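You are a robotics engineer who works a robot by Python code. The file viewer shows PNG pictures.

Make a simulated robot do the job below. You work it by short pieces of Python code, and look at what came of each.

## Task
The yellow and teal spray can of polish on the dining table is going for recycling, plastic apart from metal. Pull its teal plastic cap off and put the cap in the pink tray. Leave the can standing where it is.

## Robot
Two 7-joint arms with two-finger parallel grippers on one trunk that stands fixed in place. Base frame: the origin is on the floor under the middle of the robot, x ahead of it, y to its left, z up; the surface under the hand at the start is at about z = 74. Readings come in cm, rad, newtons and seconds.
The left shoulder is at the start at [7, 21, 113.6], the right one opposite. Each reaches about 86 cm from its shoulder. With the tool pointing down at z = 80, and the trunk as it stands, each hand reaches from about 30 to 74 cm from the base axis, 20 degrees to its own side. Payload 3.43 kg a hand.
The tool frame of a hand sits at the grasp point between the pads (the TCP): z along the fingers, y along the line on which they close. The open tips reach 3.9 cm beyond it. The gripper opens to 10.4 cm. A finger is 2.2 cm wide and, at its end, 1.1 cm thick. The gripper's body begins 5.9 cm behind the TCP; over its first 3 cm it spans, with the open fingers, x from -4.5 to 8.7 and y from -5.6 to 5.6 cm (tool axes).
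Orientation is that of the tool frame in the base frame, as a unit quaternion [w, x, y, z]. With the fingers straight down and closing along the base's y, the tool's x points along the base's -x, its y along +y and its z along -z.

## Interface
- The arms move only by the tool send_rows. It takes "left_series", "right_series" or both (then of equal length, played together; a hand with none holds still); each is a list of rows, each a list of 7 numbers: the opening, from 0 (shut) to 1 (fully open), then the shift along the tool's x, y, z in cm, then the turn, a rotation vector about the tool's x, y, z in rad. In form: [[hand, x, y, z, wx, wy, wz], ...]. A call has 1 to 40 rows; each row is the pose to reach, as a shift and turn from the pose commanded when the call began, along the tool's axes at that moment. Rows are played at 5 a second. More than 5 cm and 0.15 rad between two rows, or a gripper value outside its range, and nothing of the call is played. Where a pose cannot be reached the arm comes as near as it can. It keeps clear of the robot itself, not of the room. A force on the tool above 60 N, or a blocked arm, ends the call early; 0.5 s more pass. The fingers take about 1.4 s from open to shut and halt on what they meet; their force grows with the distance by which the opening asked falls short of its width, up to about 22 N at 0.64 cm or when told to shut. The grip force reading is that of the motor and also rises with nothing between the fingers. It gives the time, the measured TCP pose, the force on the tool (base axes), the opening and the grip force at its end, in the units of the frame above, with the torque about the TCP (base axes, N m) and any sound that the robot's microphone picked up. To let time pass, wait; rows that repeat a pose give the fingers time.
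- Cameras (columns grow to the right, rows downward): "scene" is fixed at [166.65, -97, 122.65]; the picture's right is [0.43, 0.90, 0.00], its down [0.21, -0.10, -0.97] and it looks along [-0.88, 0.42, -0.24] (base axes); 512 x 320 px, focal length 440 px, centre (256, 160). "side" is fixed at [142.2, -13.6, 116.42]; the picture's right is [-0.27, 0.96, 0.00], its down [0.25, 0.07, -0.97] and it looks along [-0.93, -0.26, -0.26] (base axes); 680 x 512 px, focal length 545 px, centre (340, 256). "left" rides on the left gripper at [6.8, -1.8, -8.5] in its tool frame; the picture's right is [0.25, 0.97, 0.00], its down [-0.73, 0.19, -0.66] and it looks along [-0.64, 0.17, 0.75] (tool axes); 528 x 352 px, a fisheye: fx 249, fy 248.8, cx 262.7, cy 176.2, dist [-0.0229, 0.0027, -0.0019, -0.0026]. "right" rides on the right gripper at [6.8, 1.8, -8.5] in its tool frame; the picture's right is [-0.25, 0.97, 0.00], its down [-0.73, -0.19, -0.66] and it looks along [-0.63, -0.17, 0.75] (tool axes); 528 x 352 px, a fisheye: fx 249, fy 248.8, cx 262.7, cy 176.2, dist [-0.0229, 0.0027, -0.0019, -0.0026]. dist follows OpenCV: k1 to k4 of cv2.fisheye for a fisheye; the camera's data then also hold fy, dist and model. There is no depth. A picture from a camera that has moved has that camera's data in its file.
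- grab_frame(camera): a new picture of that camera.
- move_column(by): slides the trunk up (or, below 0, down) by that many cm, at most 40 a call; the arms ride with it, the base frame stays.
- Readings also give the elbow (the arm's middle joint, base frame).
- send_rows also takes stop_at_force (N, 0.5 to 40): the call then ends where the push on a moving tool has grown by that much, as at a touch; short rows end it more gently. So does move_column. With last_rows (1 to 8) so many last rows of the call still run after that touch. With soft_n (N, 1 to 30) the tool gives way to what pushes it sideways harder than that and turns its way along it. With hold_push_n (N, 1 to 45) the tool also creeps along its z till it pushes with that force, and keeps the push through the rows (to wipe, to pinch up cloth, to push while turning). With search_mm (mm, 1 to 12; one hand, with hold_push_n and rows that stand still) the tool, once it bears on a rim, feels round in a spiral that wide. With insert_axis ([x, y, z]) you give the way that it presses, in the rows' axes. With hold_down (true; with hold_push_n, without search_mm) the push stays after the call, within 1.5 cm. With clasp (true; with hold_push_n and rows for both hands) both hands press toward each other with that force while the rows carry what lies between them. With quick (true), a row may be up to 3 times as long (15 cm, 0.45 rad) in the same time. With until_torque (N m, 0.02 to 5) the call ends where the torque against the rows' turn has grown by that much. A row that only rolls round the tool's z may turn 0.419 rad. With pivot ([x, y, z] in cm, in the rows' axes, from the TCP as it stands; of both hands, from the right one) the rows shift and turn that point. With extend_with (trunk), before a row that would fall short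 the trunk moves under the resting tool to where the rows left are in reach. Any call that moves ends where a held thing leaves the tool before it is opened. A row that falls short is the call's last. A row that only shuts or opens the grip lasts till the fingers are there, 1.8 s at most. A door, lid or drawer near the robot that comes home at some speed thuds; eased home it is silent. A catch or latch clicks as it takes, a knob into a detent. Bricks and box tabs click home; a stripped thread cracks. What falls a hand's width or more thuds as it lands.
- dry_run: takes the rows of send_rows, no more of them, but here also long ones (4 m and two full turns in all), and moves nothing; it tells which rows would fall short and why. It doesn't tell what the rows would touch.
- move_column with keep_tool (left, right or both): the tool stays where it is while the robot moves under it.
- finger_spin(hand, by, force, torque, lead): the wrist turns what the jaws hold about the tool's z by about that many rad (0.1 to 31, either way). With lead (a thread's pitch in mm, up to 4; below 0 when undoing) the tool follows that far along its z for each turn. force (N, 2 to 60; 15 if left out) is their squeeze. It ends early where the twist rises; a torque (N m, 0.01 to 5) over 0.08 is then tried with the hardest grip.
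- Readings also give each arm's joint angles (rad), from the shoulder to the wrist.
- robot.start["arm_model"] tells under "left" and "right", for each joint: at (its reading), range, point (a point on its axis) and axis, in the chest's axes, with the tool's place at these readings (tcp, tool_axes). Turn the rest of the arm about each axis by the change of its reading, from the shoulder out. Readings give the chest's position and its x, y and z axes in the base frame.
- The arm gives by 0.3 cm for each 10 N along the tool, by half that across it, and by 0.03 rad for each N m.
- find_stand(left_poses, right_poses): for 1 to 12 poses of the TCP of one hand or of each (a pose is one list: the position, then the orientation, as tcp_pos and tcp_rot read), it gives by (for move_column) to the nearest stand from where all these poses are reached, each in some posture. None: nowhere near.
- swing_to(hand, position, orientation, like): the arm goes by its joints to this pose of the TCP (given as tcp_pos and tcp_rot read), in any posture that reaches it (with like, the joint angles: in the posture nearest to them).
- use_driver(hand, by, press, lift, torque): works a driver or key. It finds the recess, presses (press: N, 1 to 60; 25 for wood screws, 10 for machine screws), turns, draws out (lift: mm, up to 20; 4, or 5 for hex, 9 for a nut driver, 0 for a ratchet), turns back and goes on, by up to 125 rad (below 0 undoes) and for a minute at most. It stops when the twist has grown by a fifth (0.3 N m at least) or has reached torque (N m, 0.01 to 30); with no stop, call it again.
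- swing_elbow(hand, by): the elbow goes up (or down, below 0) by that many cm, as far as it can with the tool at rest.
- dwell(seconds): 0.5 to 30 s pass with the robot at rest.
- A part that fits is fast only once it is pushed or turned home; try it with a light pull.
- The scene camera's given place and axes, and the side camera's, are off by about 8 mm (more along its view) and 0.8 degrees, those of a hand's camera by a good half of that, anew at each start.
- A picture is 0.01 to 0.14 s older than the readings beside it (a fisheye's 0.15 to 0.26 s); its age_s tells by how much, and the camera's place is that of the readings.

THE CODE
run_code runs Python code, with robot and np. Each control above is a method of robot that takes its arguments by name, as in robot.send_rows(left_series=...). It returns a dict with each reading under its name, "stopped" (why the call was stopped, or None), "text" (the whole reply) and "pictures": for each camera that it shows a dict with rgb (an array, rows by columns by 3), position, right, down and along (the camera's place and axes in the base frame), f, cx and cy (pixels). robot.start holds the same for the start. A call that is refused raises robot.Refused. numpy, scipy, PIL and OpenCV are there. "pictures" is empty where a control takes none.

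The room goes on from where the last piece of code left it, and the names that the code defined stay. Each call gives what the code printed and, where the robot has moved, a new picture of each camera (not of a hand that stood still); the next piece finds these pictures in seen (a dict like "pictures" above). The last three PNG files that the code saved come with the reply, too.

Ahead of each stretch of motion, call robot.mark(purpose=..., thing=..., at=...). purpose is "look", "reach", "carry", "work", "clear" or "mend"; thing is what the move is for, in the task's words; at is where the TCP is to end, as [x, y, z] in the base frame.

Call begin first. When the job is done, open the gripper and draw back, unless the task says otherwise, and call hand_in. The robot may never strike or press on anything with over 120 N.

Request:
begin()

```text
The code runs in /workdir/runs/start0.
t: 0.0
left_tcp_pos: [43.84, -8.48, 125.75]
left_tcp_rot: [-0.001, 0.001, 1.0, 0.001]
left_ft_force: [-0.2, 0.3, -0.7]
left_moment: [-0.02, 0.0, 0.02]
left_grip_width: 10.38
left_grasp_force: 0.1
left_joint angles: [2.819, -0.25, -2.438, 1.26, -0.284, 1.47, -2.686]
left_elbow: [20.0, 10.21, 145.08]
right_tcp_pos: [43.78, -45.94, 109.39]
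right_tcp_rot: [0.0, -0.001, 1.0, 0.001]
right_ft_force: [0.2, -0.1, 0.1]
right_moment: [-0.03, 0.01, -0.03]
right_grip_width: 10.41
right_grasp_force: 0.0
right_joint angles: [-0.354, 2.4, 0.26, 1.651, -1.255, 0.738, 2.04]
right_elbow: [18.93, -44.27, 137.54]
trunk travel left (down, up): [-63.1, 30.9]
chest position: [0.21, -0.27, 114.23]
chest axes: [[1.0, -0.0004, -0.0031], [0.0004, 1.0, 0.0023], [0.0031, -0.0023, 1.0]]
at 0 s; pictures: scene, right, left, side
```

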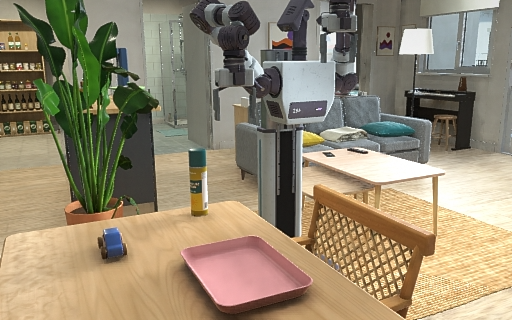

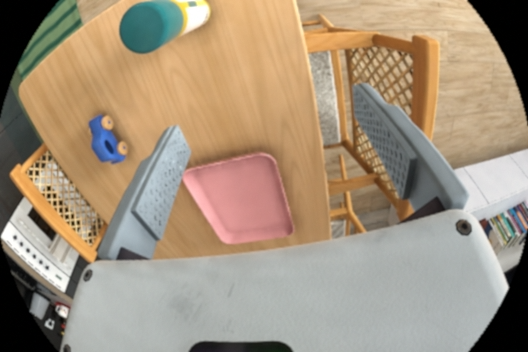

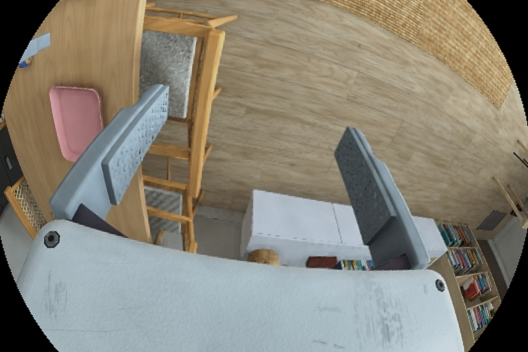

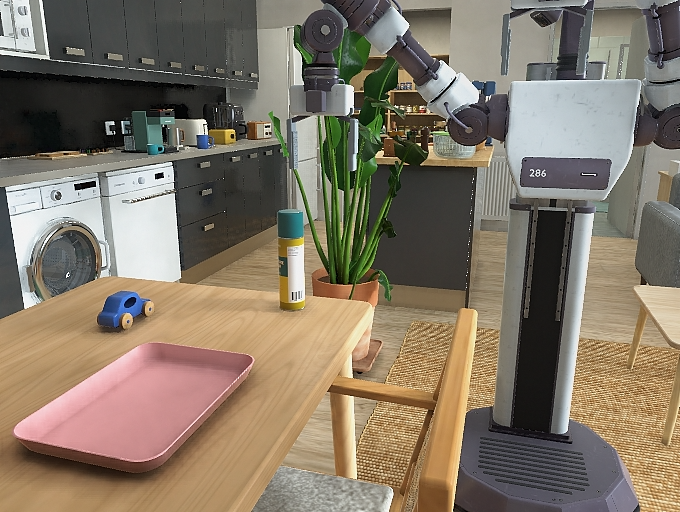

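```python
import cv2, json
from PIL import Image
S=robot.start
print(S.keys())
for k,p in S['pictures'].items():
    print(k,{a:b for a,b in p.items() if a!='rgb'},p['rgb'].shape)
print(S['arm_model'])
def crop(p,box,s,name):
    im=Image.fromarray(p['rgb']).crop(box); im=im.resize((im.width*s,im.height*s),Image.BICUBIC); im.save(name)
P=S['pictures']
crop(P['scene'],(170,135,230,225),10,'a.png')
crop(P['side'],(255,195,335,325),8,'b.png')
crop(P['right'],(100,0,230,70),8,'c.png')
```

```text
dict_keys(['stopped', 'text', 't', 'left_tcp_pos', 'left_tcp_rot', 'left_ft_force', 'left_moment', 'left_grip_width', 'left_grasp_force', 'left_joint angles', 'left_elbow', 'right_tcp_pos', 'right_tcp_rot', 'right_ft_force', 'right_moment', 'right_grip_width', 'right_grasp_force', 'right_joint angles', 'right_elbow', 'trunk travel left (down, up)', 'chest position', 'chest axes', 'pictures', 'arm_model'])
scene {'position': array([166.65, -97.  , 122.65]), 'right': array([0.4315, 0.9021, 0.    ]), 'down': array([ 0.2124, -0.1016, -0.9719]), 'along': array([-0.8767,  0.4194, -0.2355]), 'f': 439.6, 'cx': 256.0, 'cy': 160.0, 'age_s': 0.027} (320, 512, 3)
right {'position': array([ 36.88, -44.12, 117.89]), 'right': array([0.2551, 0.9669, 0.0012]), 'down': array([ 0.73  , -0.1934,  0.6556]), 'along': array([ 0.6341, -0.1664, -0.7551]), 'f': 249.0, 'cx': 262.7, 'cy': 176.2, 'fy': 248.8, 'dist': array([-0.0229,  0.0027, -0.0019, -0.0026]), 'model': 'fisheye', 'age_s': 0.242} (352, 528, 3)
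left {'position': array([ 37.05, -10.36, 134.17]), 'right': array([-0.2508,  0.968 ,  0.001 ]), 'down': array([0.7301, 0.1885, 0.6568]), 'along': array([ 0.6356,  0.1655, -0.7541]), 'f': 249.0, 'cx': 262.7, 'cy': 176.2, 'fy': 248.8, 'dist': array([-0.0229,  0.0027, -0.0019, -0.0026]), 'model': 'fisheye', 'age_s': 0.156} (352, 528, 3)
side {'position': array([142.2 , -13.6 , 116.42]), 'right': array([-0.2734,  0.9619,  0.    ]), 'down': array([ 0.2513,  0.0714, -0.9653]), 'along': array([-0.9285, -0.2639, -0.2612]), 'f': 545.3, 'cx': 340.0, 'cy': 256.0, 'age_s': 0.028} (512, 680, 3)
{'left': {'at': [2.81853, -0.24906, -2.43788, 1.26083, -0.28362, 1.47027, -2.68606], 'range': [[-1.15192, 2.96706], [-0.40143, 2.56563], [-2.56563, 2.56563], [0.03491, 2.51327], [-1.46608, 1.46608], [-2.00713, 2.00713], [-3.00197, 3.00197]], 'point': [[6.65, 14.14, -0.54], [6.65, 21.21, -0.55], [9.9, 18.61, 9.25], [19.52, 10.63, 30.96], [36.17, -4.5, 31.95], [42.94, -7.82, 31.24], [42.96, -7.84, 25.74]], 'axis': [[0.0, -1.0, 0.0023], [-0.9492, 0.0007, 0.3145], [-0.3048, 0.2444, -0.9205], [0.6733, 0.7389, -0.0268], [-0.0849, 0.0412, -0.9955], [0.4408, 0.8976, -0.0004], [-0.0052, 0.0031, 1.0]], 'slides': [False, False, False, False, False, False, False], 'tcp': [43.04, -7.89, 11.29], 'tool_axes': [[-1.0, 0.001, -0.0052], [0.001, 1.0, -0.0031], [0.0052, -0.0031, -1.0]]}, 'right': {'at': [-0.35517, 2.39896, 0.25988, 1.65161, -1.25419, 0.7381, 2.04116], 'range': [[-1.15192, 2.96706], [-0.40143, 2.56563], [-2.56563, 2.56563], [0.03491, 2.51327], [-1.46608, 1.46608], [-2.00713, 2.00713], [-3.00197, 3.00197]], 'point': [[6.65, -13.62, -0.47], [6.65, -20.69, -0.46], [9.36, -27.88, 6.93], [18.61, -44.08, 23.64], [40.66, -40.65, 20.65], [43.0, -45.21, 15.07], [43.03, -45.23, 9.57]], 'axis': [[0.0, -1.0,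 0.0023], [-0.9387, 0.0008, 0.3448], [0.254, -0.6746, 0.6931], [-0.0158, 0.7136, 0.7003], [0.3313, -0.6571, 0.6771], [0.8916, 0.4529, 0.0032], [0.0054, -0.0035, -1.0]], 'slides': [False, False, False, False, False, False, False], 'tcp': [43.11, -45.28, -4.88], 'tool_axes': [[-1.0, 0.0004, -0.0054], [0.0004, 1.0, -0.0035], [0.0054, -0.0035, -1.0]]}}
at 0 s; pictures: a.png, b.png, c.png
```

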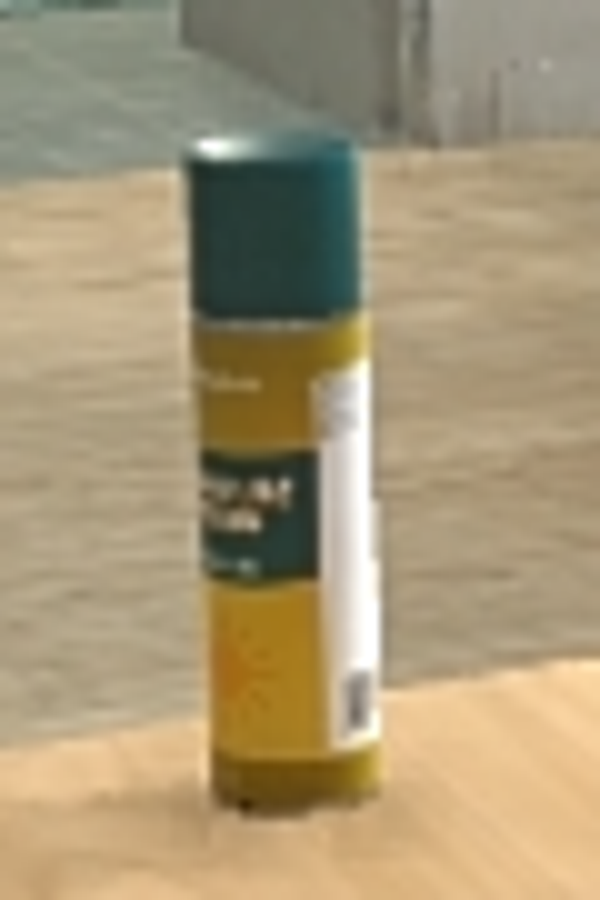

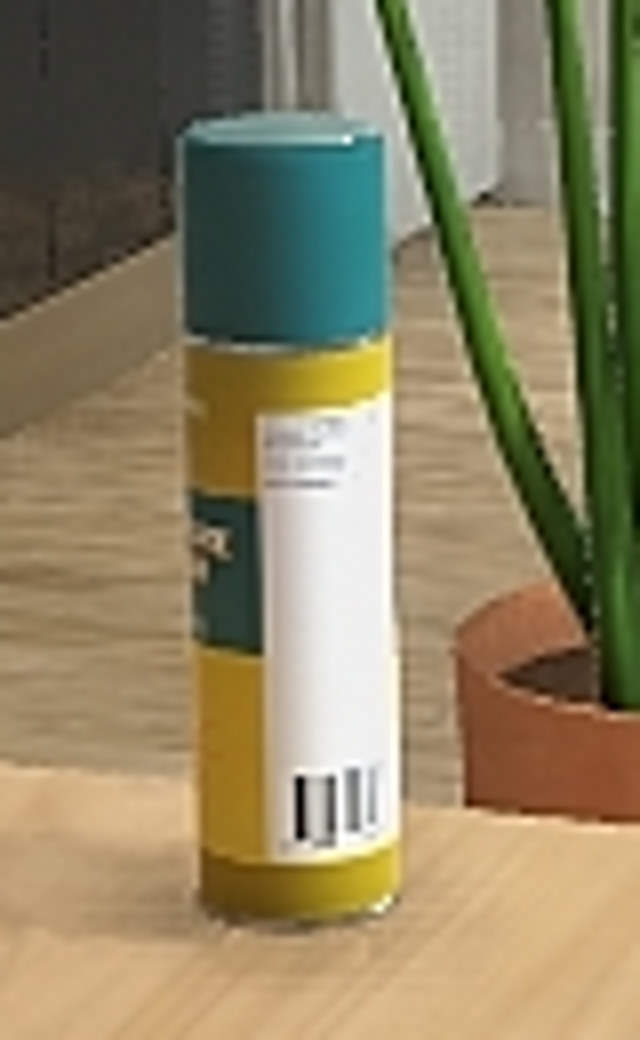

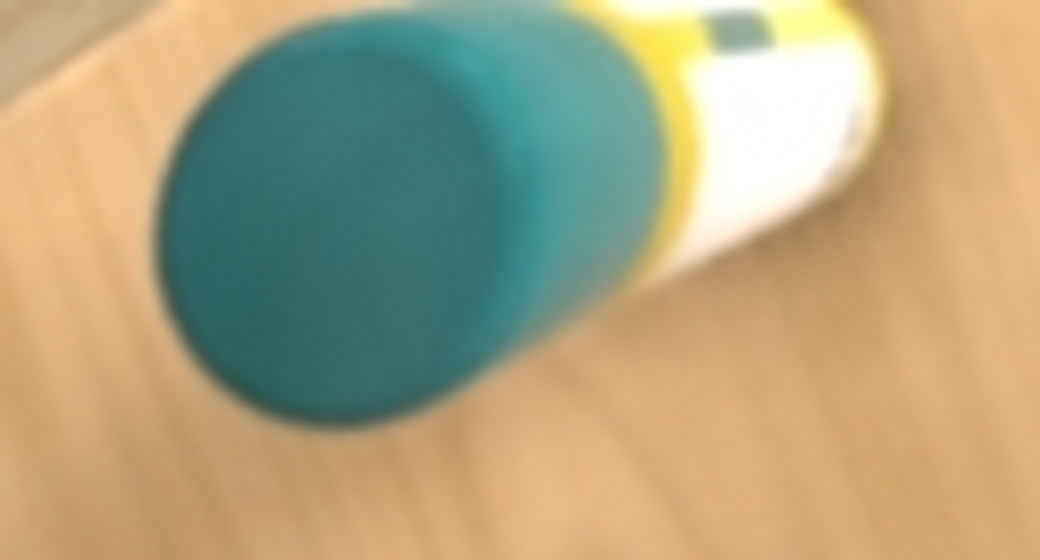

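```python
from scipy.spatial.transform import Rotation as Rot
def ray(p,u,v):
    if p.get('model')=='fisheye':
        K=np.array([[p['f'],0,p['cx']],[0,p['fy'],p['cy']],[0,0,1.]])
        xd=(u-p['cx'])/p['f']; yd=(v-p['cy'])/p['fy']; rd=np.hypot(xd,yd); k=p['dist']; t=rd
        for _ in range(30): t=rd/(1+k[0]*t**2+k[1]*t**4+k[2]*t**6+k[3]*t**8)
        d=np.array([np.sin(t)*xd/rd,np.sin(t)*yd/rd,np.cos(t)])
    else: d=np.array([(u-p['cx'])/p['f'],(v-p['cy'])/p['f'],1])
    d=d[0]*p['right']+d[1]*p['down']+d[2]*p['along']
    return np.array(p['position']),d/np.linalg.norm(d)
def proj(p,X):
    d=np.asarray(X,float)-p['position']; x,y,z=d@p['right'],d@p['down'],d@p['along']
    if p.get('model')=='fisheye':
        r=np.hypot(x,y); t=np.arctan2(r,z); k=p['dist']; td=t*(1+k[0]*t**2+k[1]*t**4+k[2]*t**6+k[3]*t**8)
        return np.stack([p['cx']+p['f']*td*x/r,p['cy']+p['fy']*td*y/r],-1)
    return np.stack([p['cx']+p['f']*x/z,p['cy']+p['f']*y/z],-1)
def tri(rs):
    A=np.zeros((3,3));b=np.zeros(3)
    for o,d in rs:
        M=np.eye(3)-np.outer(d,d);A+=M;b+=M@o
    X=np.linalg.solve(A,b)
    return X,[round(float(np.linalg.norm(np.cross(X-o,d))),2) for o,d in rs]
def onz(p,u,v,z):
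    o,d=ray(p,u,v); return o+d*(z-o[2])/d[2]
np.set_printoptions(precision=2,suppress=True)
top=[ray(P['scene'],197.2,149.7),ray(P['side'],290.5,211.2),ray(P['right'],142,29)]
print(tri(top),tri(top[:2]),tri(top[1:]))
print(tri([ray(P['scene'],199.7,214),ray(P['side'],292.5,306.9)]))
print('cap base',tri([ray(P['scene'],197.8,166.2),ray(P['side'],291,236.5)]))
crop(P['scene'],(160,215,330,320),6,'a.png')
crop(P['side'],(0,320,280,490),4,'b.png')
crop(P['right'],(160,130,340,260),6,'c.png')
```

```text
(array([ 35.46, -55.23,  94.3 ]), [1.34, 1.13, 0.51]) (array([ 35.47, -54.98,  94.18]), [1.21, 1.21]) (array([ 35.45, -55.02,  95.48]), [0.18, 0.18])
(array([ 35.62, -55.01,  72.62]), [1.22, 1.22])
cap base (array([ 35.48, -54.99,  88.73]), [1.16, 1.16])
at 0 s; pictures: a.png, b.png, c.png
```

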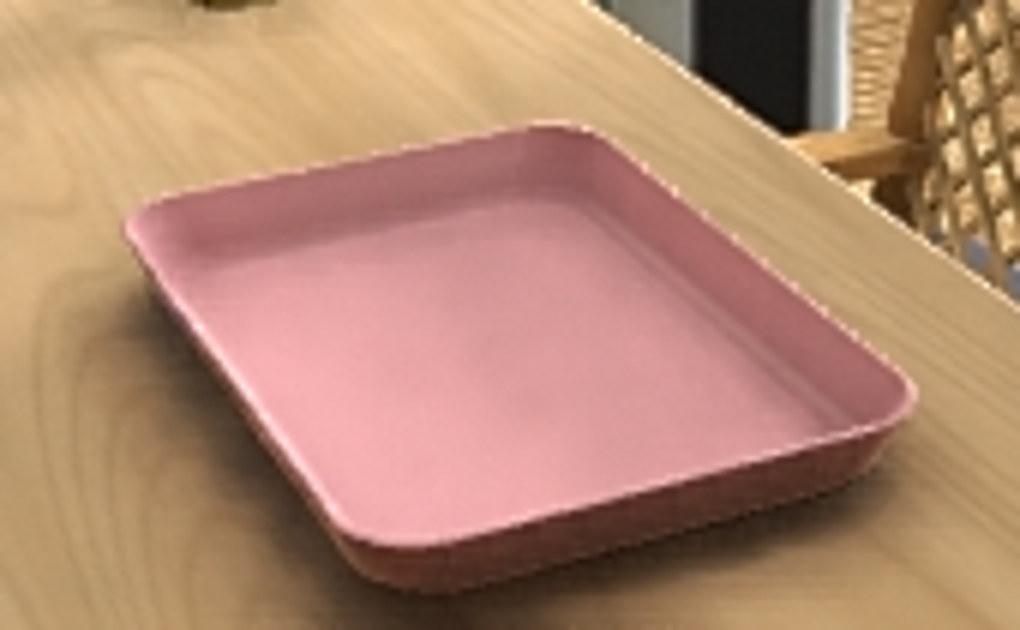

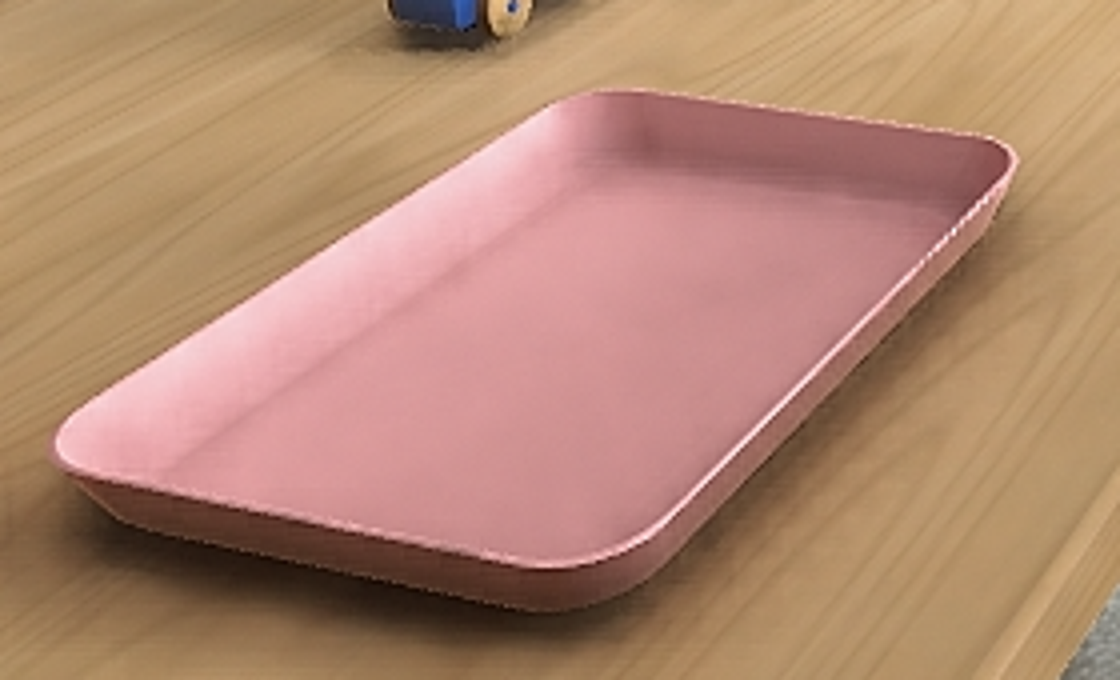

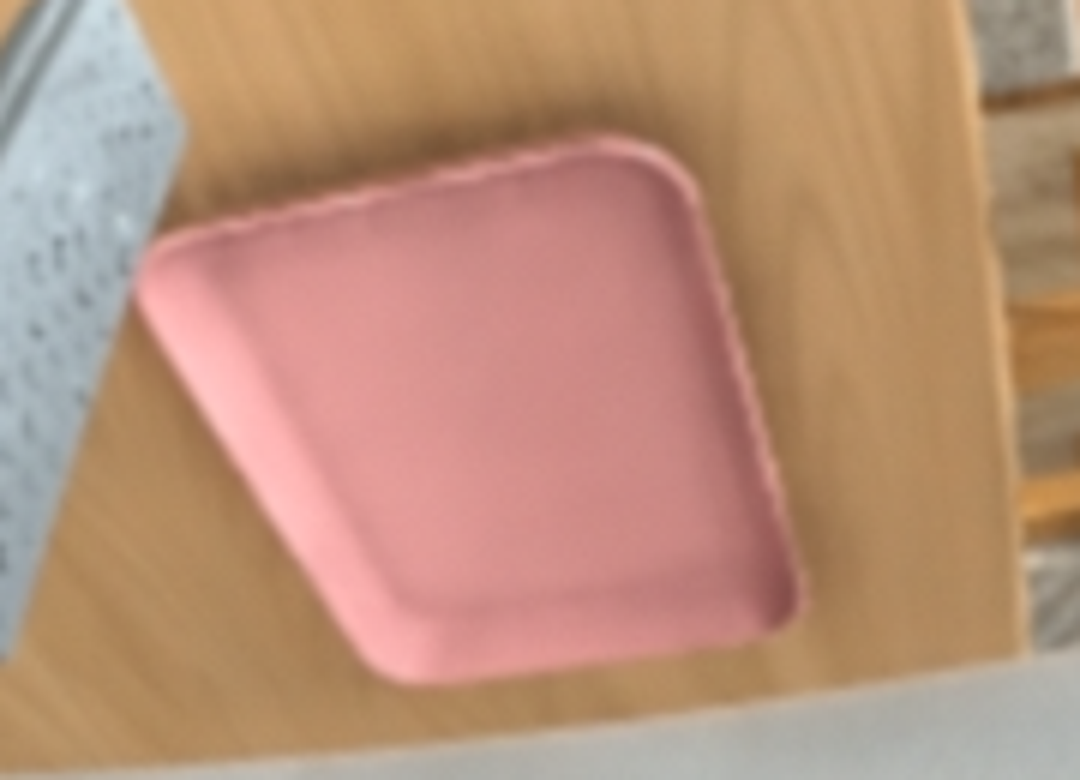

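```python
from scipy.optimize import least_squares
obs={'A':{'scene':(182.5,250.3),'side':(147.5,343.2),'right':(184.2,172.5)},
'B':{'scene':(255,235.7),'side':(251.2,355.8),'right':(270.8,155.3)},
'C':{'scene':(311.7,283),'side':(147.5,460.5),'right':(293,233.3)},
'D':{'scene':(222.5,305.5),'side':(13.8,433.8),'right':(224.2,242.5)},
'top':{'scene':(197.2,149.7),'side':(290.5,211.2),'right':(142.5,29)},
'bot':{'scene':(199.7,214),'side':(292.5,306.9)},
'capb':{'scene':(197.8,166.2),'side':(291,236.5)}}
cams=['scene','side','right']; names=list(obs)
def adj(p,x):
    q=dict(p); R=Rot.from_rotvec(x[3:]).as_matrix()
    q['position']=p['position']+x[:3]
    for k in('right','down','along'): q[k]=R@p[k]
    return q
X0=np.array([tri([ray(P[c],*uv) for c,uv in obs[n].items()])[0] for n in names])
def res(x):
    r=[];C={c:adj(P[c],x[6*i:6*i+6]) for i,c in enumerate(cams)};X=x[18:].reshape(-1,3)
    for i,c in enumerate(cams):
        s=.55 if c=='right' else 1
        r+=list(x[6*i:6*i+3]/(.6*s))+list(x[6*i+3:6*i+6]/(.01*s))
    for n,Xi in zip(names,X):
        for c,uv in obs[n].items(): r+=list((proj(C[c],Xi)-np.array(uv))/(1.5 if n in 'ABCD' else .6))
    r.append((X[5,2]-74)/.3); r+=list((X[4,:2]-X[5,:2])/.05)+list((X[4,:2]-X[6,:2])/.05)
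    r+=list((X[1:4,2]-X[0,2])/.05)
    return np.array(r)
o=least_squares(res,np.r_[np.zeros(18),X0.ravel()])
print(o.cost); print(o.x[:18].reshape(3,6)*[1,1,1,57,57,57]); print(dict(zip(names,o.x[18:].reshape(-1,3))))
CA={c:o.x[6*i:6*i+6] for i,c in enumerate(cams)}
C={c:adj(P[c],CA[c]) for c in cams}
print('diam',26/545.3*((o.x[18:].reshape(-1,3)[6]-C['side']['position'])@C['side']['along']))
print('table corners/edge',[onz(C['side'],*uv,74) for uv in [(374,305),(105,277),(325,375),(232,510)]])
print('car',onz(C['side'],125,320,74))
print('chair back top',tri([ray(C['side'],468,310),ray(C['scene'],318,186),ray(C['right'],428,38)]))
print('chair back top2',onz(C['scene'],432,236,83))
print('chair arm',tri([ray(C['side'],432,397),ray(C['scene'],310,239)]))
print('plant pot',tri([ray(C['side'],345,277),ray(C['scene'],94,207)]))
crop(P['scene'],(0,0,512,320),3,'a.png')
crop(P['side'],(0,0,680,512),2,'b.png')
```

```text
6.724896601630894
[[-0.07 -0.25  0.18 -0.17  0.9  -0.11]
 [-0.3  -0.03  0.04 -0.04 -0.12  0.24]
 [ 0.11  0.08  0.12 -0.07 -0.25  0.1 ]]
{'A': array([ 66.74, -70.23,  76.72]), 'B': array([ 66.88, -50.34,  76.73]), 'C': array([ 95.22, -50.47,  76.73]), 'D': array([ 94.88, -70.45,  76.71]), 'top': array([ 35.72, -55.26,  95.31]), 'bot': array([ 35.72, -55.26,  73.85]), 'capb': array([ 35.72, -55.25,  89.85])}
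diam 5.5579273149880395
table corners/edge [array([ 30.03, -38.1 ,  74.  ]), array([  28.86, -109.89,   74.  ]), array([ 64.42, -38.62,  74.  ]), array([ 96.94, -38.95,  74.  ])]
car [ 52.87 -85.76  74.  ]
chair back top (array([ 46.3 , -17.19,  80.73]), [0.25, 0.55, 0.69])
chair back top2 [ 98.83 -20.33  83.  ]
chair arm (array([ 50.79, -22.37,  64.71]), [0.28, 0.28])
plant pot (array([-88.8 , -77.92,  41.43]), [0.24, 0.24])
at 0 s; pictures: a.png, b.png
```

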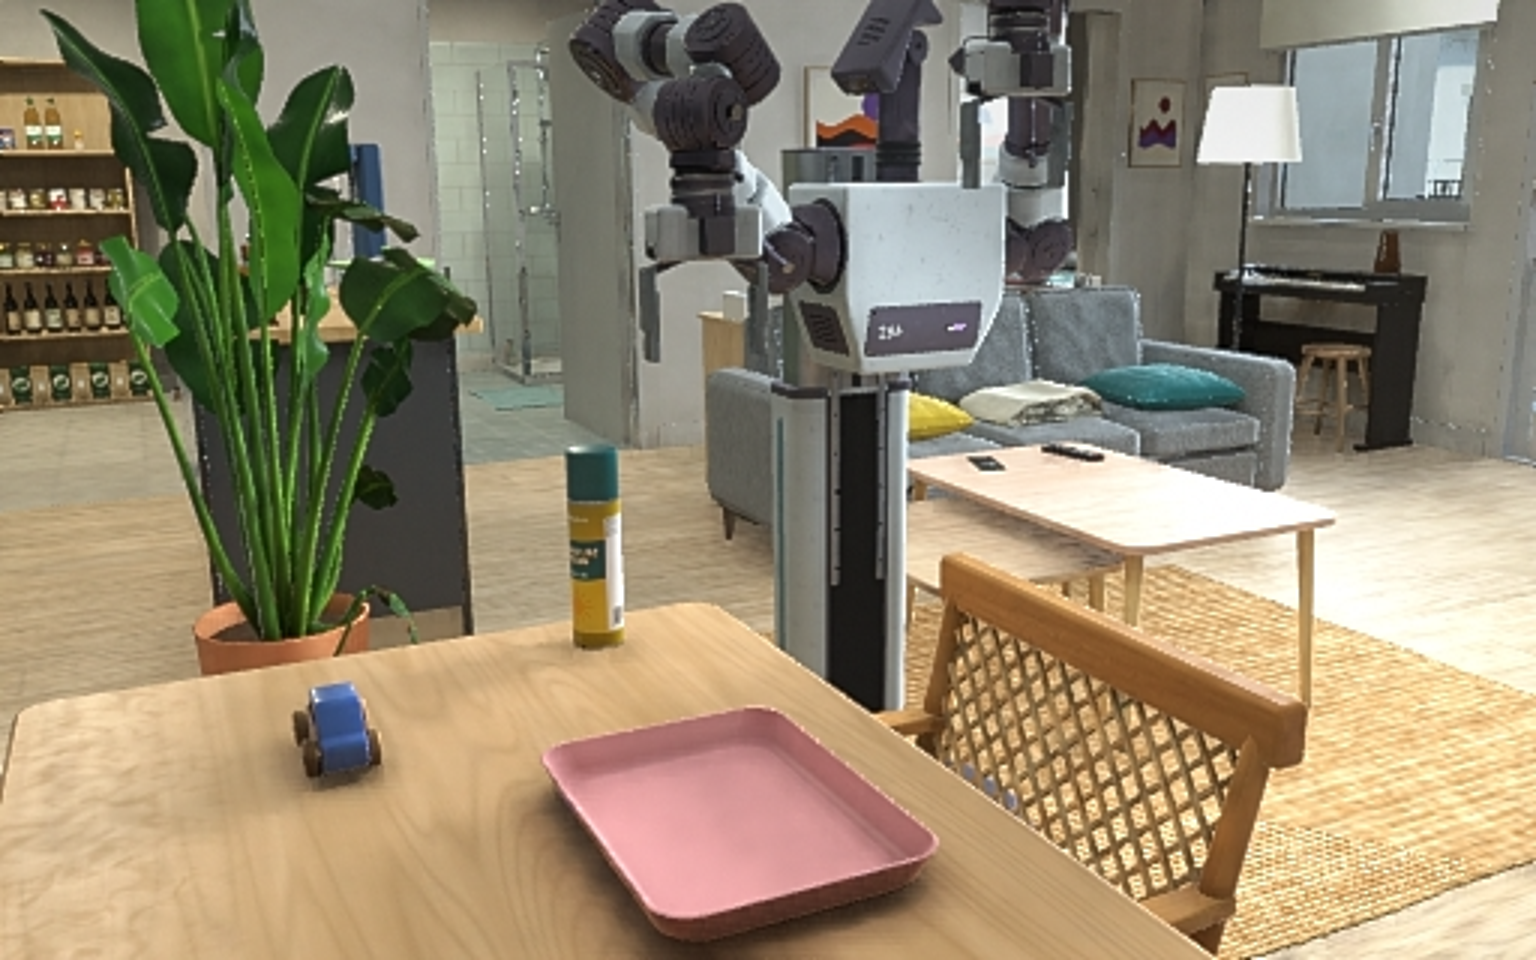

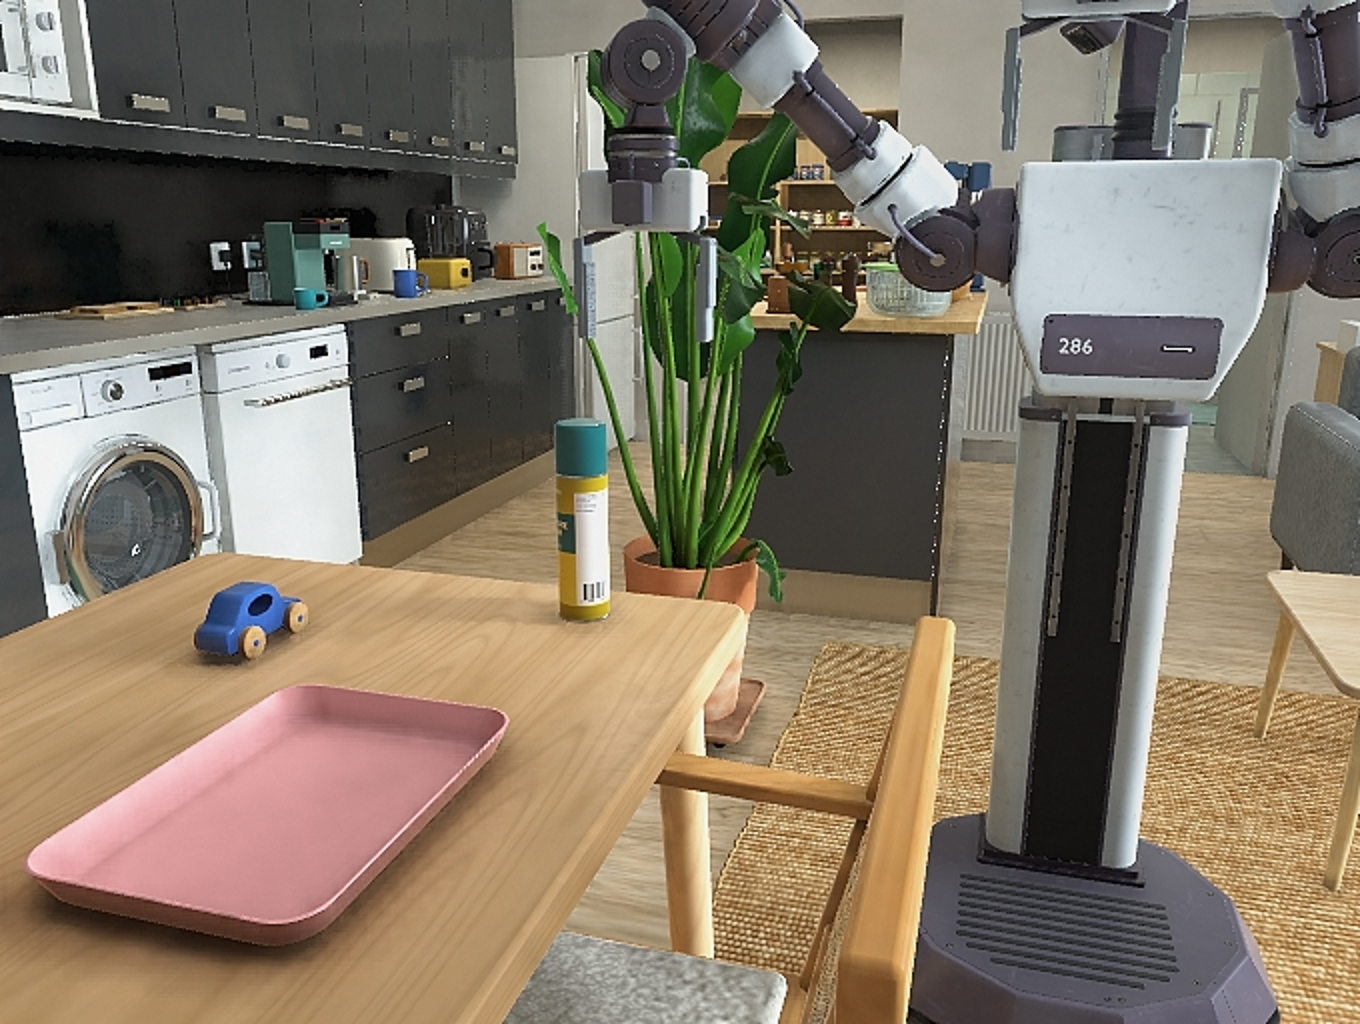

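```python
AM=S['arm_model']; CH=np.array(S['chest position']); CAX=np.array(S['chest axes'])
def fk(h,q,dz=0,full=False):
    m=AM[h]; R=np.eye(3); t=np.zeros(3); pts=[]
    for i in range(7):
        p=np.array(m['point'][i]); a=np.array(m['axis'][i]); a=a/np.linalg.norm(a)
        pts.append(R@p+t)
        Ri=Rot.from_rotvec(a*(q[i]-m['at'][i])).as_matrix()
        t=R@(p-Ri@p)+t; R=R@Ri
    B=CAX.T; o=CH+[0,0,dz]
    pos=B@(R@np.array(m['tcp'])+t)+o; RR=B@R@np.array(m['tool_axes']).T
    if full: return pos,RR,np.array([B@p+o for p in pts])
    return pos,RR
for h in('left','right'): print(fk(h,S[h+'_joint angles'],full=True))
from scipy.optimize import minimize
rg=np.array(AM['left']['range']); rng=np.random.default_rng(0)
best=[]
for k in range(20):
    q0=rng.uniform(rg[:,0],rg[:,1])
    r=minimize(lambda q:np.linalg.norm(fk('left',q)[0][:2]-[35.7,-55.3]),q0,bounds=rg)
    best.append((r.fun,r.x))
best.sort(key=lambda a:a[0])
for f,q in best[:8]: print(round(f,2),q,fk('left',q)[0],fk('left',q)[1][:,2])
def quat(R):
    x,y,z,w=Rot.from_matrix(R).as_quat(); return [float(w),float(x),float(y),float(z)]
def Rq(q): return Rot.from_quat([q[1],q[2],q[3],q[0]]).as_matrix()
def ori(az,pitch,up=True):
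    az,pitch=np.radians([az,pitch])
    z=np.array([np.cos(az)*np.cos(pitch),np.sin(az)*np.cos(pitch),-np.sin(pitch)])
    y=np.array([-np.sin(az),np.cos(az),0])*(-1 if up else 1)
    return np.stack([np.cross(y,z),y,z],1)
for az in(-70,-80,-90,-100):
  for back in (0,2.5):
    R=ori(az,0); p=np.array([35.7,-55.3,83])-back*R[:,2]
    print(az,back,robot.find_stand(left_poses=[list(map(float,p))+quat(R)])['text'])
```

```text
(array([ 43.29,  -8.23, 125.38]), array([[-1.,  0.,  0.],
       [ 0.,  1., -0.],
       [-0., -0., -1.]]), array([[  6.86,  13.87, 113.7 ],
       [  6.87,  20.94, 113.71],
       [ 10.14,  18.31, 123.49],
       [ 19.81,  10.25, 145.15],
       [ 36.46,  -4.89, 146.07],
       [ 43.22,  -8.21, 145.33],
       [ 43.23,  -8.22, 139.83]]))
(array([ 43.3 , -45.56, 109.19]), array([[-1.,  0.,  0.],
       [ 0.,  1., -0.],
       [-0., -0., -1.]]), array([[  6.85, -13.89, 113.71],
       [  6.85, -20.96, 113.7 ],
       [  9.57, -28.16, 121.08],
       [ 18.86, -44.38, 137.75],
       [ 40.9 , -40.96, 134.73],
       [ 43.23, -45.51, 129.14],
       [ 43.25, -45.53, 123.64]]))
9.57 [ 1.16 -0.4  -1.57  1.27 -0.   -0.1   2.05] [ 35.7  -45.73 101.05] [-0. -1. -0.]
9.57 [ 1.16 -0.4  -1.57  1.27  0.   -0.1  -0.79] [ 35.7  -45.73 101.05] [-0. -1.  0.]
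9.57 [ 1.16 -0.4  -1.57  1.27 -0.   -0.1  -2.5 ] [ 35.7  -45.73 101.05] [-0. -1. -0.]
9.57 [ 1.98 -0.4  -1.57  1.27 -0.   -0.1   1.86] [ 35.7  -45.73 126.35] [ 0. -1. -0.]
9.57 [ 1.98 -0.4  -1.57  1.27 -0.   -0.1  -1.65] [ 35.7  -45.73 126.35] [-0. -1.  0.]
9.57 [ 1.98 -0.4  -1.57  1.27 -0.   -0.1  -2.1 ] [ 35.7  -45.73 126.35] [-0. -1. -0.]
21.7 [ 2.97 -0.4  -1.6   0.71 -0.44  0.87 -2.83] [ 23.33 -37.48 150.31] [ 0.23 -0.86 -0.46]
27.55 [ 0.64 -0.4   2.57  0.03  1.12 -0.54 -2.83] [ 35.71 -27.75  67.48] [-0. -1. -0.]
-70 0 by: None
-70 2.5 by: None
-80 0 by: None
-80 2.5 by: None
-90 0 by: None
-90 2.5 by: None
-100 0 by: None
-100 2.5 by: None
at 0 s; pictures: scene, side
```

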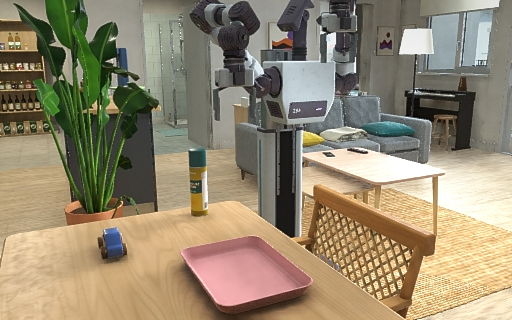

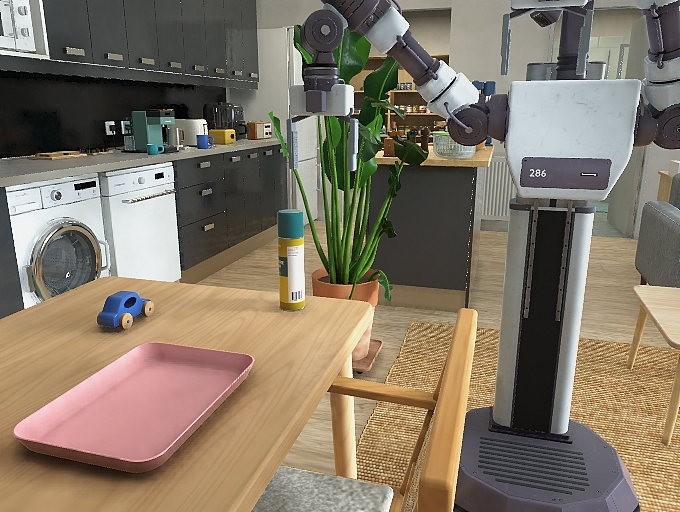

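```python
def ik(h,p,R,dz,q0,w=1.0):
    rg=np.array(AM[h]['range']); mid=rg.mean(1); half=(rg[:,1]-rg[:,0])/2
    def f(q):
        pp,RR=fk(h,q,dz)
        return np.r_[(pp-p),30*Rot.from_matrix(RR@R.T).as_rotvec(),0.15*w*((q-mid)/half)**5]
    r=least_squares(f,np.clip(q0,rg[:,0]+1e-3,rg[:,1]-1e-3),bounds=(rg[:,0],rg[:,1]),max_nfev=60)
    q=r.x; return q,np.linalg.norm(r.fun[:6]),np.min(np.minimum(q-rg[:,0],rg[:,1]-q))
def pose(p,R): return [float(a) for a in p]+quat(R)
for y in(-42.5,-43.5,-45):
  for az,pt in((-90,10),(-82,10),(-82,20)):
    R=ori(az,pt); p=np.array([36,y,83])-1.5*R[:,2]
    print(y,az,pt,robot.find_stand(left_poses=[pose(p,R)])['text'])
    for dz in(0,-10,-18):
        q,e,m=ik('left',p,R,dz,np.array([.8,-.3,-1.5,1.1,0,0,0]));print('   ',dz,q,round(e,2),round(m,2))
for pt in(35,45,55):
  for xy in((73,-56.5),(75,-58)):
    R=ori(-28,pt); p=np.array([*xy,77.4])-2*R[:,2]
    print('tray',pt,xy,robot.find_stand(right_poses=[pose(p,R)])['text'])
```

```text
-42.5 -90 10 by: -20.0
    0 [ 0.89 -0.29 -1.65  1.17 -0.06  0.01 -2.22] 0.0 0.11
    -10 [ 1.09 -0.27 -1.59  1.39 -0.14 -0.17 -2.03] 0.0 0.13
    -18 [ 1.31 -0.27 -1.56  1.5  -0.19 -0.24 -1.8 ] 0.0 0.13
-42.5 -82 10 by: -10.0
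    0 [ 0.84 -0.28 -1.66  1.24  0.04 -0.18 -2.26] 0.0 0.12
    -10 [ 1.03 -0.28 -1.59  1.47 -0.06 -0.38 -2.07] 0.0 0.13
    -18 [ 1.26 -0.29 -1.56  1.57 -0.16 -0.47 -1.81] 0.0 0.11
-42.5 -82 20 by: -10.0
    0 [ 0.91 -0.31 -1.6   1.29 -0.18 -0.34 -2.16] 0.0 0.09
    -10 [ 1.15 -0.32 -1.54  1.47 -0.32 -0.47 -1.87] 0.0 0.08
    -18 [ 1.43 -0.33 -1.53  1.53 -0.41 -0.46 -1.55] 0.0 0.07
-43.5 -90 10 by: -20.0
    0 [ 0.89 -0.32 -1.64  1.12 -0.07  0.02 -2.23] 0.0 0.08
    -10 [ 1.09 -0.3  -1.59  1.35 -0.14 -0.16 -2.03] 0.0 0.1
    -18 [ 1.31 -0.3  -1.56  1.45 -0.18 -0.23 -1.8 ] 0.0 0.1
-43.5 -82 10 by: -20.0
    0 [ 0.83 -0.32 -1.65  1.2   0.04 -0.16 -2.27] 0.0 0.09
    -10 [ 1.03 -0.3  -1.59  1.43 -0.07 -0.37 -2.07] 0.0 0.1
    -18 [ 1.27 -0.32 -1.56  1.52 -0.15 -0.45 -1.82] 0.0 0.08
-43.5 -82 20 by: -20.0
    0 [ 0.91 -0.34 -1.6   1.24 -0.18 -0.33 -2.17] 0.0 0.06
    -10 [ 1.15 -0.35 -1.54  1.42 -0.32 -0.45 -1.87] 0.0 0.06
    -18 [ 1.43 -0.36 -1.53  1.49 -0.4  -0.45 -1.56] 0.0 0.04
-45 -90 10 by: -20.0
    0 [ 0.88 -0.38 -1.64  1.04 -0.07  0.05 -2.24] 0.0 0.02
    -10 [ 1.09 -0.35 -1.58  1.28 -0.14 -0.14 -2.03] 0.0 0.06
    -18 [ 1.31 -0.35 -1.56  1.39 -0.18 -0.21 -1.8 ] 0.0 0.05
-45 -82 10 by: -20.0
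    0 [ 0.82 -0.37 -1.64  1.12  0.03 -0.14 -2.28] 0.0 0.04
    -10 [ 1.03 -0.35 -1.59  1.36 -0.07 -0.35 -2.08] 0.0 0.05
    -18 [ 1.27 -0.36 -1.56  1.46 -0.15 -0.43 -1.82] 0.0 0.04
-45 -82 20 by: -20.0
    0 [ 0.9  -0.39 -1.59  1.17 -0.18 -0.31 -2.18] 0.0 0.01
    -10 [ 1.15 -0.39 -1.54  1.36 -0.31 -0.43 -1.89] 0.0 0.01
    -18 [ 1.44 -0.4  -1.54  1.43 -0.39 -0.42 -1.56] 0.12 0.0
tray 35 (73, -56.5) by: -20.0
tray 35 (75, -58) by: -20.0
tray 45 (73, -56.5) by: -20.0
tray 45 (75, -58) by: -20.0
tray 55 (73, -56.5) by: None
tray 55 (75, -58) by: None
at 0 s; pictures: scene, side
```

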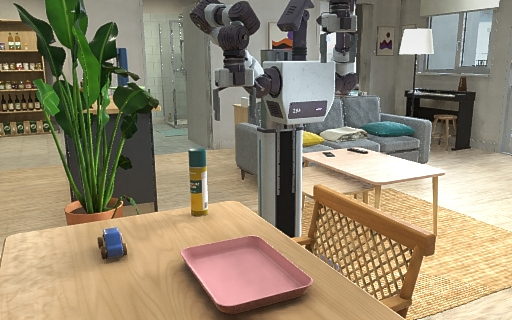

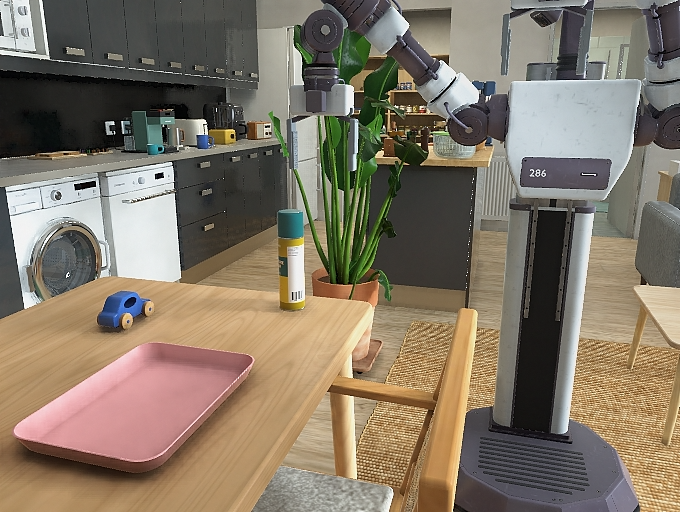

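```python
qR0=np.array(S['right_joint angles']); qL0=np.array(S['left_joint angles'])
def sols(h,p,R,dz,n=8):
    rg=np.array(AM[h]['range']); out=[]
    for k in range(n):
        q0=rng.uniform(rg[:,0],rg[:,1]) if k else (qR0 if h=='right' else qL0)
        q,e,m=ik(h,p,R,dz,q0)
        if e<.1 and not any(np.abs(q-a).max()<.15 for a,_ in out): out.append((q,m))
    return sorted(out,key=lambda a:-a[1])
for nm,c in(('cap0',(35.7,-55.3,92.7)),('cap1',(37,-43,92.7)),('body1',(37,-43,84))):
  for az in(-35,-15,5):
    for pt in (35,):
      R=ori(az,pt); p=np.array(c)-1.5*R[:,2]
      for q,m in sols('right',p,R,-14,6)[:3]:
        print(nm,az,pt,q,round(m,2),'elbow',fk('right',q,-14,True)[2][3])
for pt in(30,35,45):
  for dz in (-10,-14,-18):
    R=ori(-28,pt); p=np.array([74,-57.5,77.4])-1.5*R[:,2]
    print('tray',pt,dz,ik('right',p,R,dz,np.array([1,.5,0,.7,0,0,0])))
```

```text
cap0 -35 35 [ 0.71  2.18 -0.64  2.45 -0.93 -0.48 -0.43] 0.06 elbow [ -3.62 -51.16 115.5 ]
cap0 -15 35 [ 2.74  0.43  1.65  2.3   1.22 -0.16 -1.  ] 0.21 elbow [ 19.14 -38.68 128.11]
cap0 -15 35 [ 1.37  2.12 -1.03  2.3  -0.92 -0.15 -1.06] 0.21 elbow [ -8.92 -52.56 104.55]
cap0 -15 35 [ 1.16  2.19 -1.    2.3  -0.73 -0.15 -1.05] 0.21 elbow [ -9.61 -51.29 108.67]
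cap0 5 35 [ 1.51  2.12 -1.16  2.08 -0.89  0.24 -1.49] 0.43 elbow [ -9.18 -52.73 101.87]
cap1 5 35 [ 1.08  2.17 -0.9   2.5  -0.62 -0.05 -1.08] 0.02 elbow [ -8.16 -51.66 109.84]
cap1 5 35 [ 2.87  0.38  1.77  2.51  1.15  0.   -1.33] 0.0 elbow [ 16.04 -37.01 130.19]
body1 5 35 [ 0.91  2.13 -1.29  2.5  -0.18 -0.28 -1.41] 0.01 elbow [ -5.62 -52.57 110.49]
body1 5 35 [ 2.96  0.76  1.93  2.51  0.91 -0.23 -1.59] 0.0 elbow [ 12.3  -47.42 122.98]
tray 30 -10 (array([ 1.14,  0.93, -1.21,  1.01, -0.36, -0.54, -1.51]), np.float64(3.579620714897071e-06), np.float64(0.9716683180287162))
tray 30 -14 (array([ 1.21,  0.96, -1.19,  1.06, -0.46, -0.58, -1.49]), np.float64(3.286766262202355e-06), np.float64(1.0065250881963572))
tray 30 -18 (array([ 1.29,  0.97, -1.17,  1.09, -0.56, -0.61, -1.47]), np.float64(2.8619208656236588e-06), np.float64(0.9024242847591774))
tray 35 -10 (array([ 1.2 ,  0.9 , -1.2 ,  0.93, -0.5 , -0.51, -1.49]), np.float64(3.5000057132617033e-06), np.float64(0.8955481874016531))
tray 35 -14 (array([ 1.27,  0.92, -1.18,  0.97, -0.6 , -0.55, -1.48]), np.float64(3.1789475461333578e-06), np.float64(0.8638662807084244))
tray 35 -18 (array([ 1.35,  0.93, -1.16,  0.99, -0.7 , -0.57, -1.46]), np.float64(6.584747588092095e-05), np.float64(0.7654785103626202))
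tray 45 -10 (array([ 1.35,  0.79, -1.24,  0.65, -0.74, -0.39, -1.51]), np.float64(3.339859149439227e-05), np.float64(0.6172237209628288))
tray 45 -14 (array([ 1.43,  0.81, -1.25,  0.68, -0.83, -0.41, -1.49]), np.float64(2.9213185460171834e-05), np.float64(0.640882113989529))
tray 45 -18 (array([ 1.51,  0.81, -1.23,  0.67, -0.91, -0.44, -1.5 ]), np.float64(0.00024134638505774405), np.float64(0.5592144271628408))
at 0 s; pictures: none, as the robot has not moved
```

```python
from scipy.spatial.transform import Slerp
last=S
def cur(h): return np.array(last[h+'_tcp_pos'],float),Rq(last[h+'_tcp_rot'])
def rel(base,p,R,g):
    p0,R0=base
    return [float(g)]+[float(a) for a in R0.T@(np.array(p)-p0)]+[float(a) for a in Rot.from_matrix(R0.T@R).as_rotvec()]
def gp(c,az,pt,back,up=True):
    R=ori(az,pt,up); return np.array(c,float)-back*R[:,2],R
for dz in(-8,-12):
  for nm,c,azs in(('cap0',(35.7,-55.3,92.7),(0,15,30)),('cap1',(39,-43,92.7),(15,30)),('body1',(39,-43,84),(15,30)),('body0',(35.7,-55.3,84),(15,30))):
    for az in azs:
      for back in (1.5,9):
        p,R=gp(c,az,35,back)
        q,e,m=ik('right',p,R,dz,np.array([.3,1.7,-1,2.1,0,0,-1.]))
        print(dz,nm,az,back,q,round(e,2),round(m,2),'elbow',fk('right',q,dz,True)[2][3])
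U=np.array([0,0,10.])
seq=[gp((35.7,-55.3,102)+U,15,35,4),gp((35.7,-55.3,92.7)+U,15,35,1.5),gp((39,-43,92.7)+U,15,35,1.5),gp((39,-43,99)+U,15,35,1.5),gp((74,-57.5,85)+U,-25,35,1.5),gp((74,-57.5,77.4)+U,-25,35,1.5)]
r=robot.dry_run(right_series=[rel(cur('right'),*s,1) for s in seq]); print(r['text']); print(r.keys())
seq=[gp((39,-43,83)+U,-80,10,12),gp((39,-43,83)+U,-80,10,1.5)]
r=robot.dry_run(left_series=[rel(cur('left'),*s,1) for s in seq]); print(r['text'])
```

```text
-8 cap0 0 1.5 [ 1.67  2.15 -1.44  2.16 -0.82  0.04 -1.51] 0.0 0.35 elbow [ -9.91 -52.4  104.48]
-8 cap0 0 9 [ 1.71  2.28 -1.22  2.21 -1.02  0.22 -1.49] 0.0 0.28 elbow [-14.12 -49.73 103.83]
-8 cap0 15 1.5 [ 1.56  2.11 -1.42  1.98 -0.76  0.36 -1.75] 0.0 0.46 elbow [ -8.83 -52.97 106.34]
-8 cap0 15 9 [ 1.57  2.23 -1.24  1.95 -0.95  0.52 -1.81] 0.0 0.34 elbow [-12.56 -50.84 106.72]
-8 cap0 30 1.5 [ 1.11  2.07 -1.29  1.8  -0.48  0.71 -1.89] 0.0 0.49 elbow [ -5.78 -53.51 112.93]
-8 cap0 30 9 [ 1.22  2.15 -1.2   1.69 -0.78  0.87 -2.05] 0.0 0.42 elbow [ -8.74 -52.26 112.64]
-8 cap1 15 1.5 [ 1.34  2.04 -1.29  2.37 -0.59 -0.   -1.42] 0.0 0.14 elbow [ -5.95 -54.   109.63]
-8 cap1 15 9 [ 1.62  2.19 -1.2   2.4  -0.88  0.24 -1.39] 0.0 0.11 elbow [-11.5  -51.52 105.92]
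-8 cap1 30 1.5 [ 1.37  2.   -1.32  2.2  -0.61  0.31 -1.66] 0.0 0.31 elbow [ -4.83 -54.49 108.9 ]
-8 cap1 30 9 [ 1.57  2.12 -1.23  2.16 -0.88  0.52 -1.71] 0.0 0.35 elbow [ -9.26 -52.74 106.8 ]
-8 body1 15 1.5 [ 0.67  1.99 -1.37  2.32  0.11 -0.13 -1.68] 0.0 0.19 elbow [ -0.03 -54.57 115.4 ]
-8 body1 15 9 [ 1.14  2.23 -1.54  2.39 -0.21  0.06 -1.67] 0.0 0.12 elbow [-10.62 -50.92 113.95]
-8 body1 30 1.5 [ 0.64  1.98 -1.31  2.16  0.05  0.22 -1.79] 0.0 0.35 elbow [  0.7  -54.74 115.29]
-8 body1 30 9 [ 1.29  2.15 -1.52  2.17 -0.43  0.41 -1.85] 0.0 0.34 elbow [ -9.25 -52.4  110.52]
-8 body0 15 1.5 [ 0.45  2.08 -1.46  1.95  0.42  0.3  -1.62] 0.0 0.49 elbow [  0.82 -53.51 118.94]
-8 body0 15 9 [ 0.28  2.24 -1.6   1.96  0.75  0.44 -1.54] 0.0 0.33 elbow [  1.38 -50.78 124.45]
-8 body0 30 1.5 [ 0.33  2.02 -1.37  1.76  0.47  0.62 -1.68] 0.0 0.54 elbow [  3.21 -54.23 117.99]
-8 body0 30 9 [ 0.48  2.14 -1.53  1.71  0.51  0.8  -1.65] 0.0 0.43 elbow [ -0.76 -52.54 120.4 ]
-12 cap0 0 1.5 [ 1.58  2.13 -1.24  2.15 -0.89  0.1  -1.43] 0.0 0.36 elbow [ -9.52 -52.62 102.54]
-12 cap0 0 9 [ 1.6   2.26 -1.05  2.18 -1.04  0.29 -1.42] 0.0 0.3 elbow [-13.78 -50.02 102.64]
-12 cap0 15 1.5 [ 1.5   2.1  -1.24  1.97 -0.84  0.41 -1.69] 0.0 0.47 elbow [ -8.52 -53.06 103.8 ]
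-12 cap0 15 9 [ 1.47  2.22 -1.08  1.92 -0.98  0.58 -1.75] 0.0 0.35 elbow [-12.2  -50.9  105.05]
-12 cap0 30 1.5 [ 1.22  2.06 -1.16  1.78 -0.73  0.73 -1.91] 0.0 0.51 elbow [ -5.98 -53.68 107.7 ]
-12 cap0 30 9 [ 1.15  2.16 -1.05  1.66 -0.85  0.92 -2.02] 0.0 0.41 elbow [ -8.44 -52.01 110.27]
-12 cap1 15 1.5 [ 1.38  2.02 -1.12  2.37 -0.75  0.08 -1.31] 0.0 0.15 elbow [ -5.69 -54.11 105.49]
-12 cap1 15 9 [ 1.55  2.16 -1.    2.38 -0.94  0.33 -1.3 ] 0.0 0.14 elbow [-10.86 -51.83 103.77]
-12 cap1 30 1.5 [ 1.37  1.99 -1.15  2.2  -0.72  0.38 -1.58] 0.0 0.32 elbow [ -4.68 -54.5  105.31]
-12 cap1 30 9 [ 1.47  2.11 -1.04  2.14 -0.91  0.59 -1.64] 0.0 0.37 elbow [ -8.9  -52.78 104.88]
-12 body1 15 1.5 [ 0.99  2.04 -1.37  2.36 -0.21 -0.08 -1.57] 0.0 0.16 elbow [ -4.04 -54.   109.5 ]
-12 body1 15 9 [ 1.61  2.22 -1.42  2.41 -0.74  0.14 -1.52] 0.0 0.1 elbow [-12.37 -50.98 101.5 ]
-12 body1 30 1.5 [ 0.92  2.02 -1.31  2.19 -0.2   0.26 -1.73] 0.0 0.32 elbow [ -2.71 -54.29 110.  ]
-12 body1 30 9 [ 1.62  2.14 -1.44  2.17 -0.81  0.45 -1.8 ] 0.0 0.34 elbow [ -9.67 -52.54 101.23]
-12 body0 15 1.5 [ 1.12  2.12 -1.5   1.99 -0.23  0.35 -1.72] 0.0 0.44 elbow [ -7.47 -52.82 108.85]
-12 body0 15 9 [ 1.65  2.24 -1.43  1.96 -0.88  0.47 -1.88] 0.0 0.32 elbow [-12.93 -50.6  100.65]
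-12 body0 30 1.5 [ 0.76  2.07 -1.38  1.8   0.01  0.68 -1.79] 0.0 0.5 elbow [ -2.57 -53.61 112.47]
-12 body0 30 9 [ 1.16  2.15 -1.38  1.72 -0.52  0.84 -2.02] 0.0 0.41 elbow [ -8.56 -52.25 109.08]
right hand would fall short: row 1, 2, 3, 4, 5, 6 (row 1: joint 5, 7 at its end (1 is at the shoulder); short by 7.6 cm and 1.414 rad; another posture of the arm reaches the last pose; with extend_with the robot looks for a place from which the rows are in reach)
dict_keys(['stopped', 'text', 'right hand would fall short', 'pictures'])
every row is in reach
at 0 s; pictures: scene, side
```

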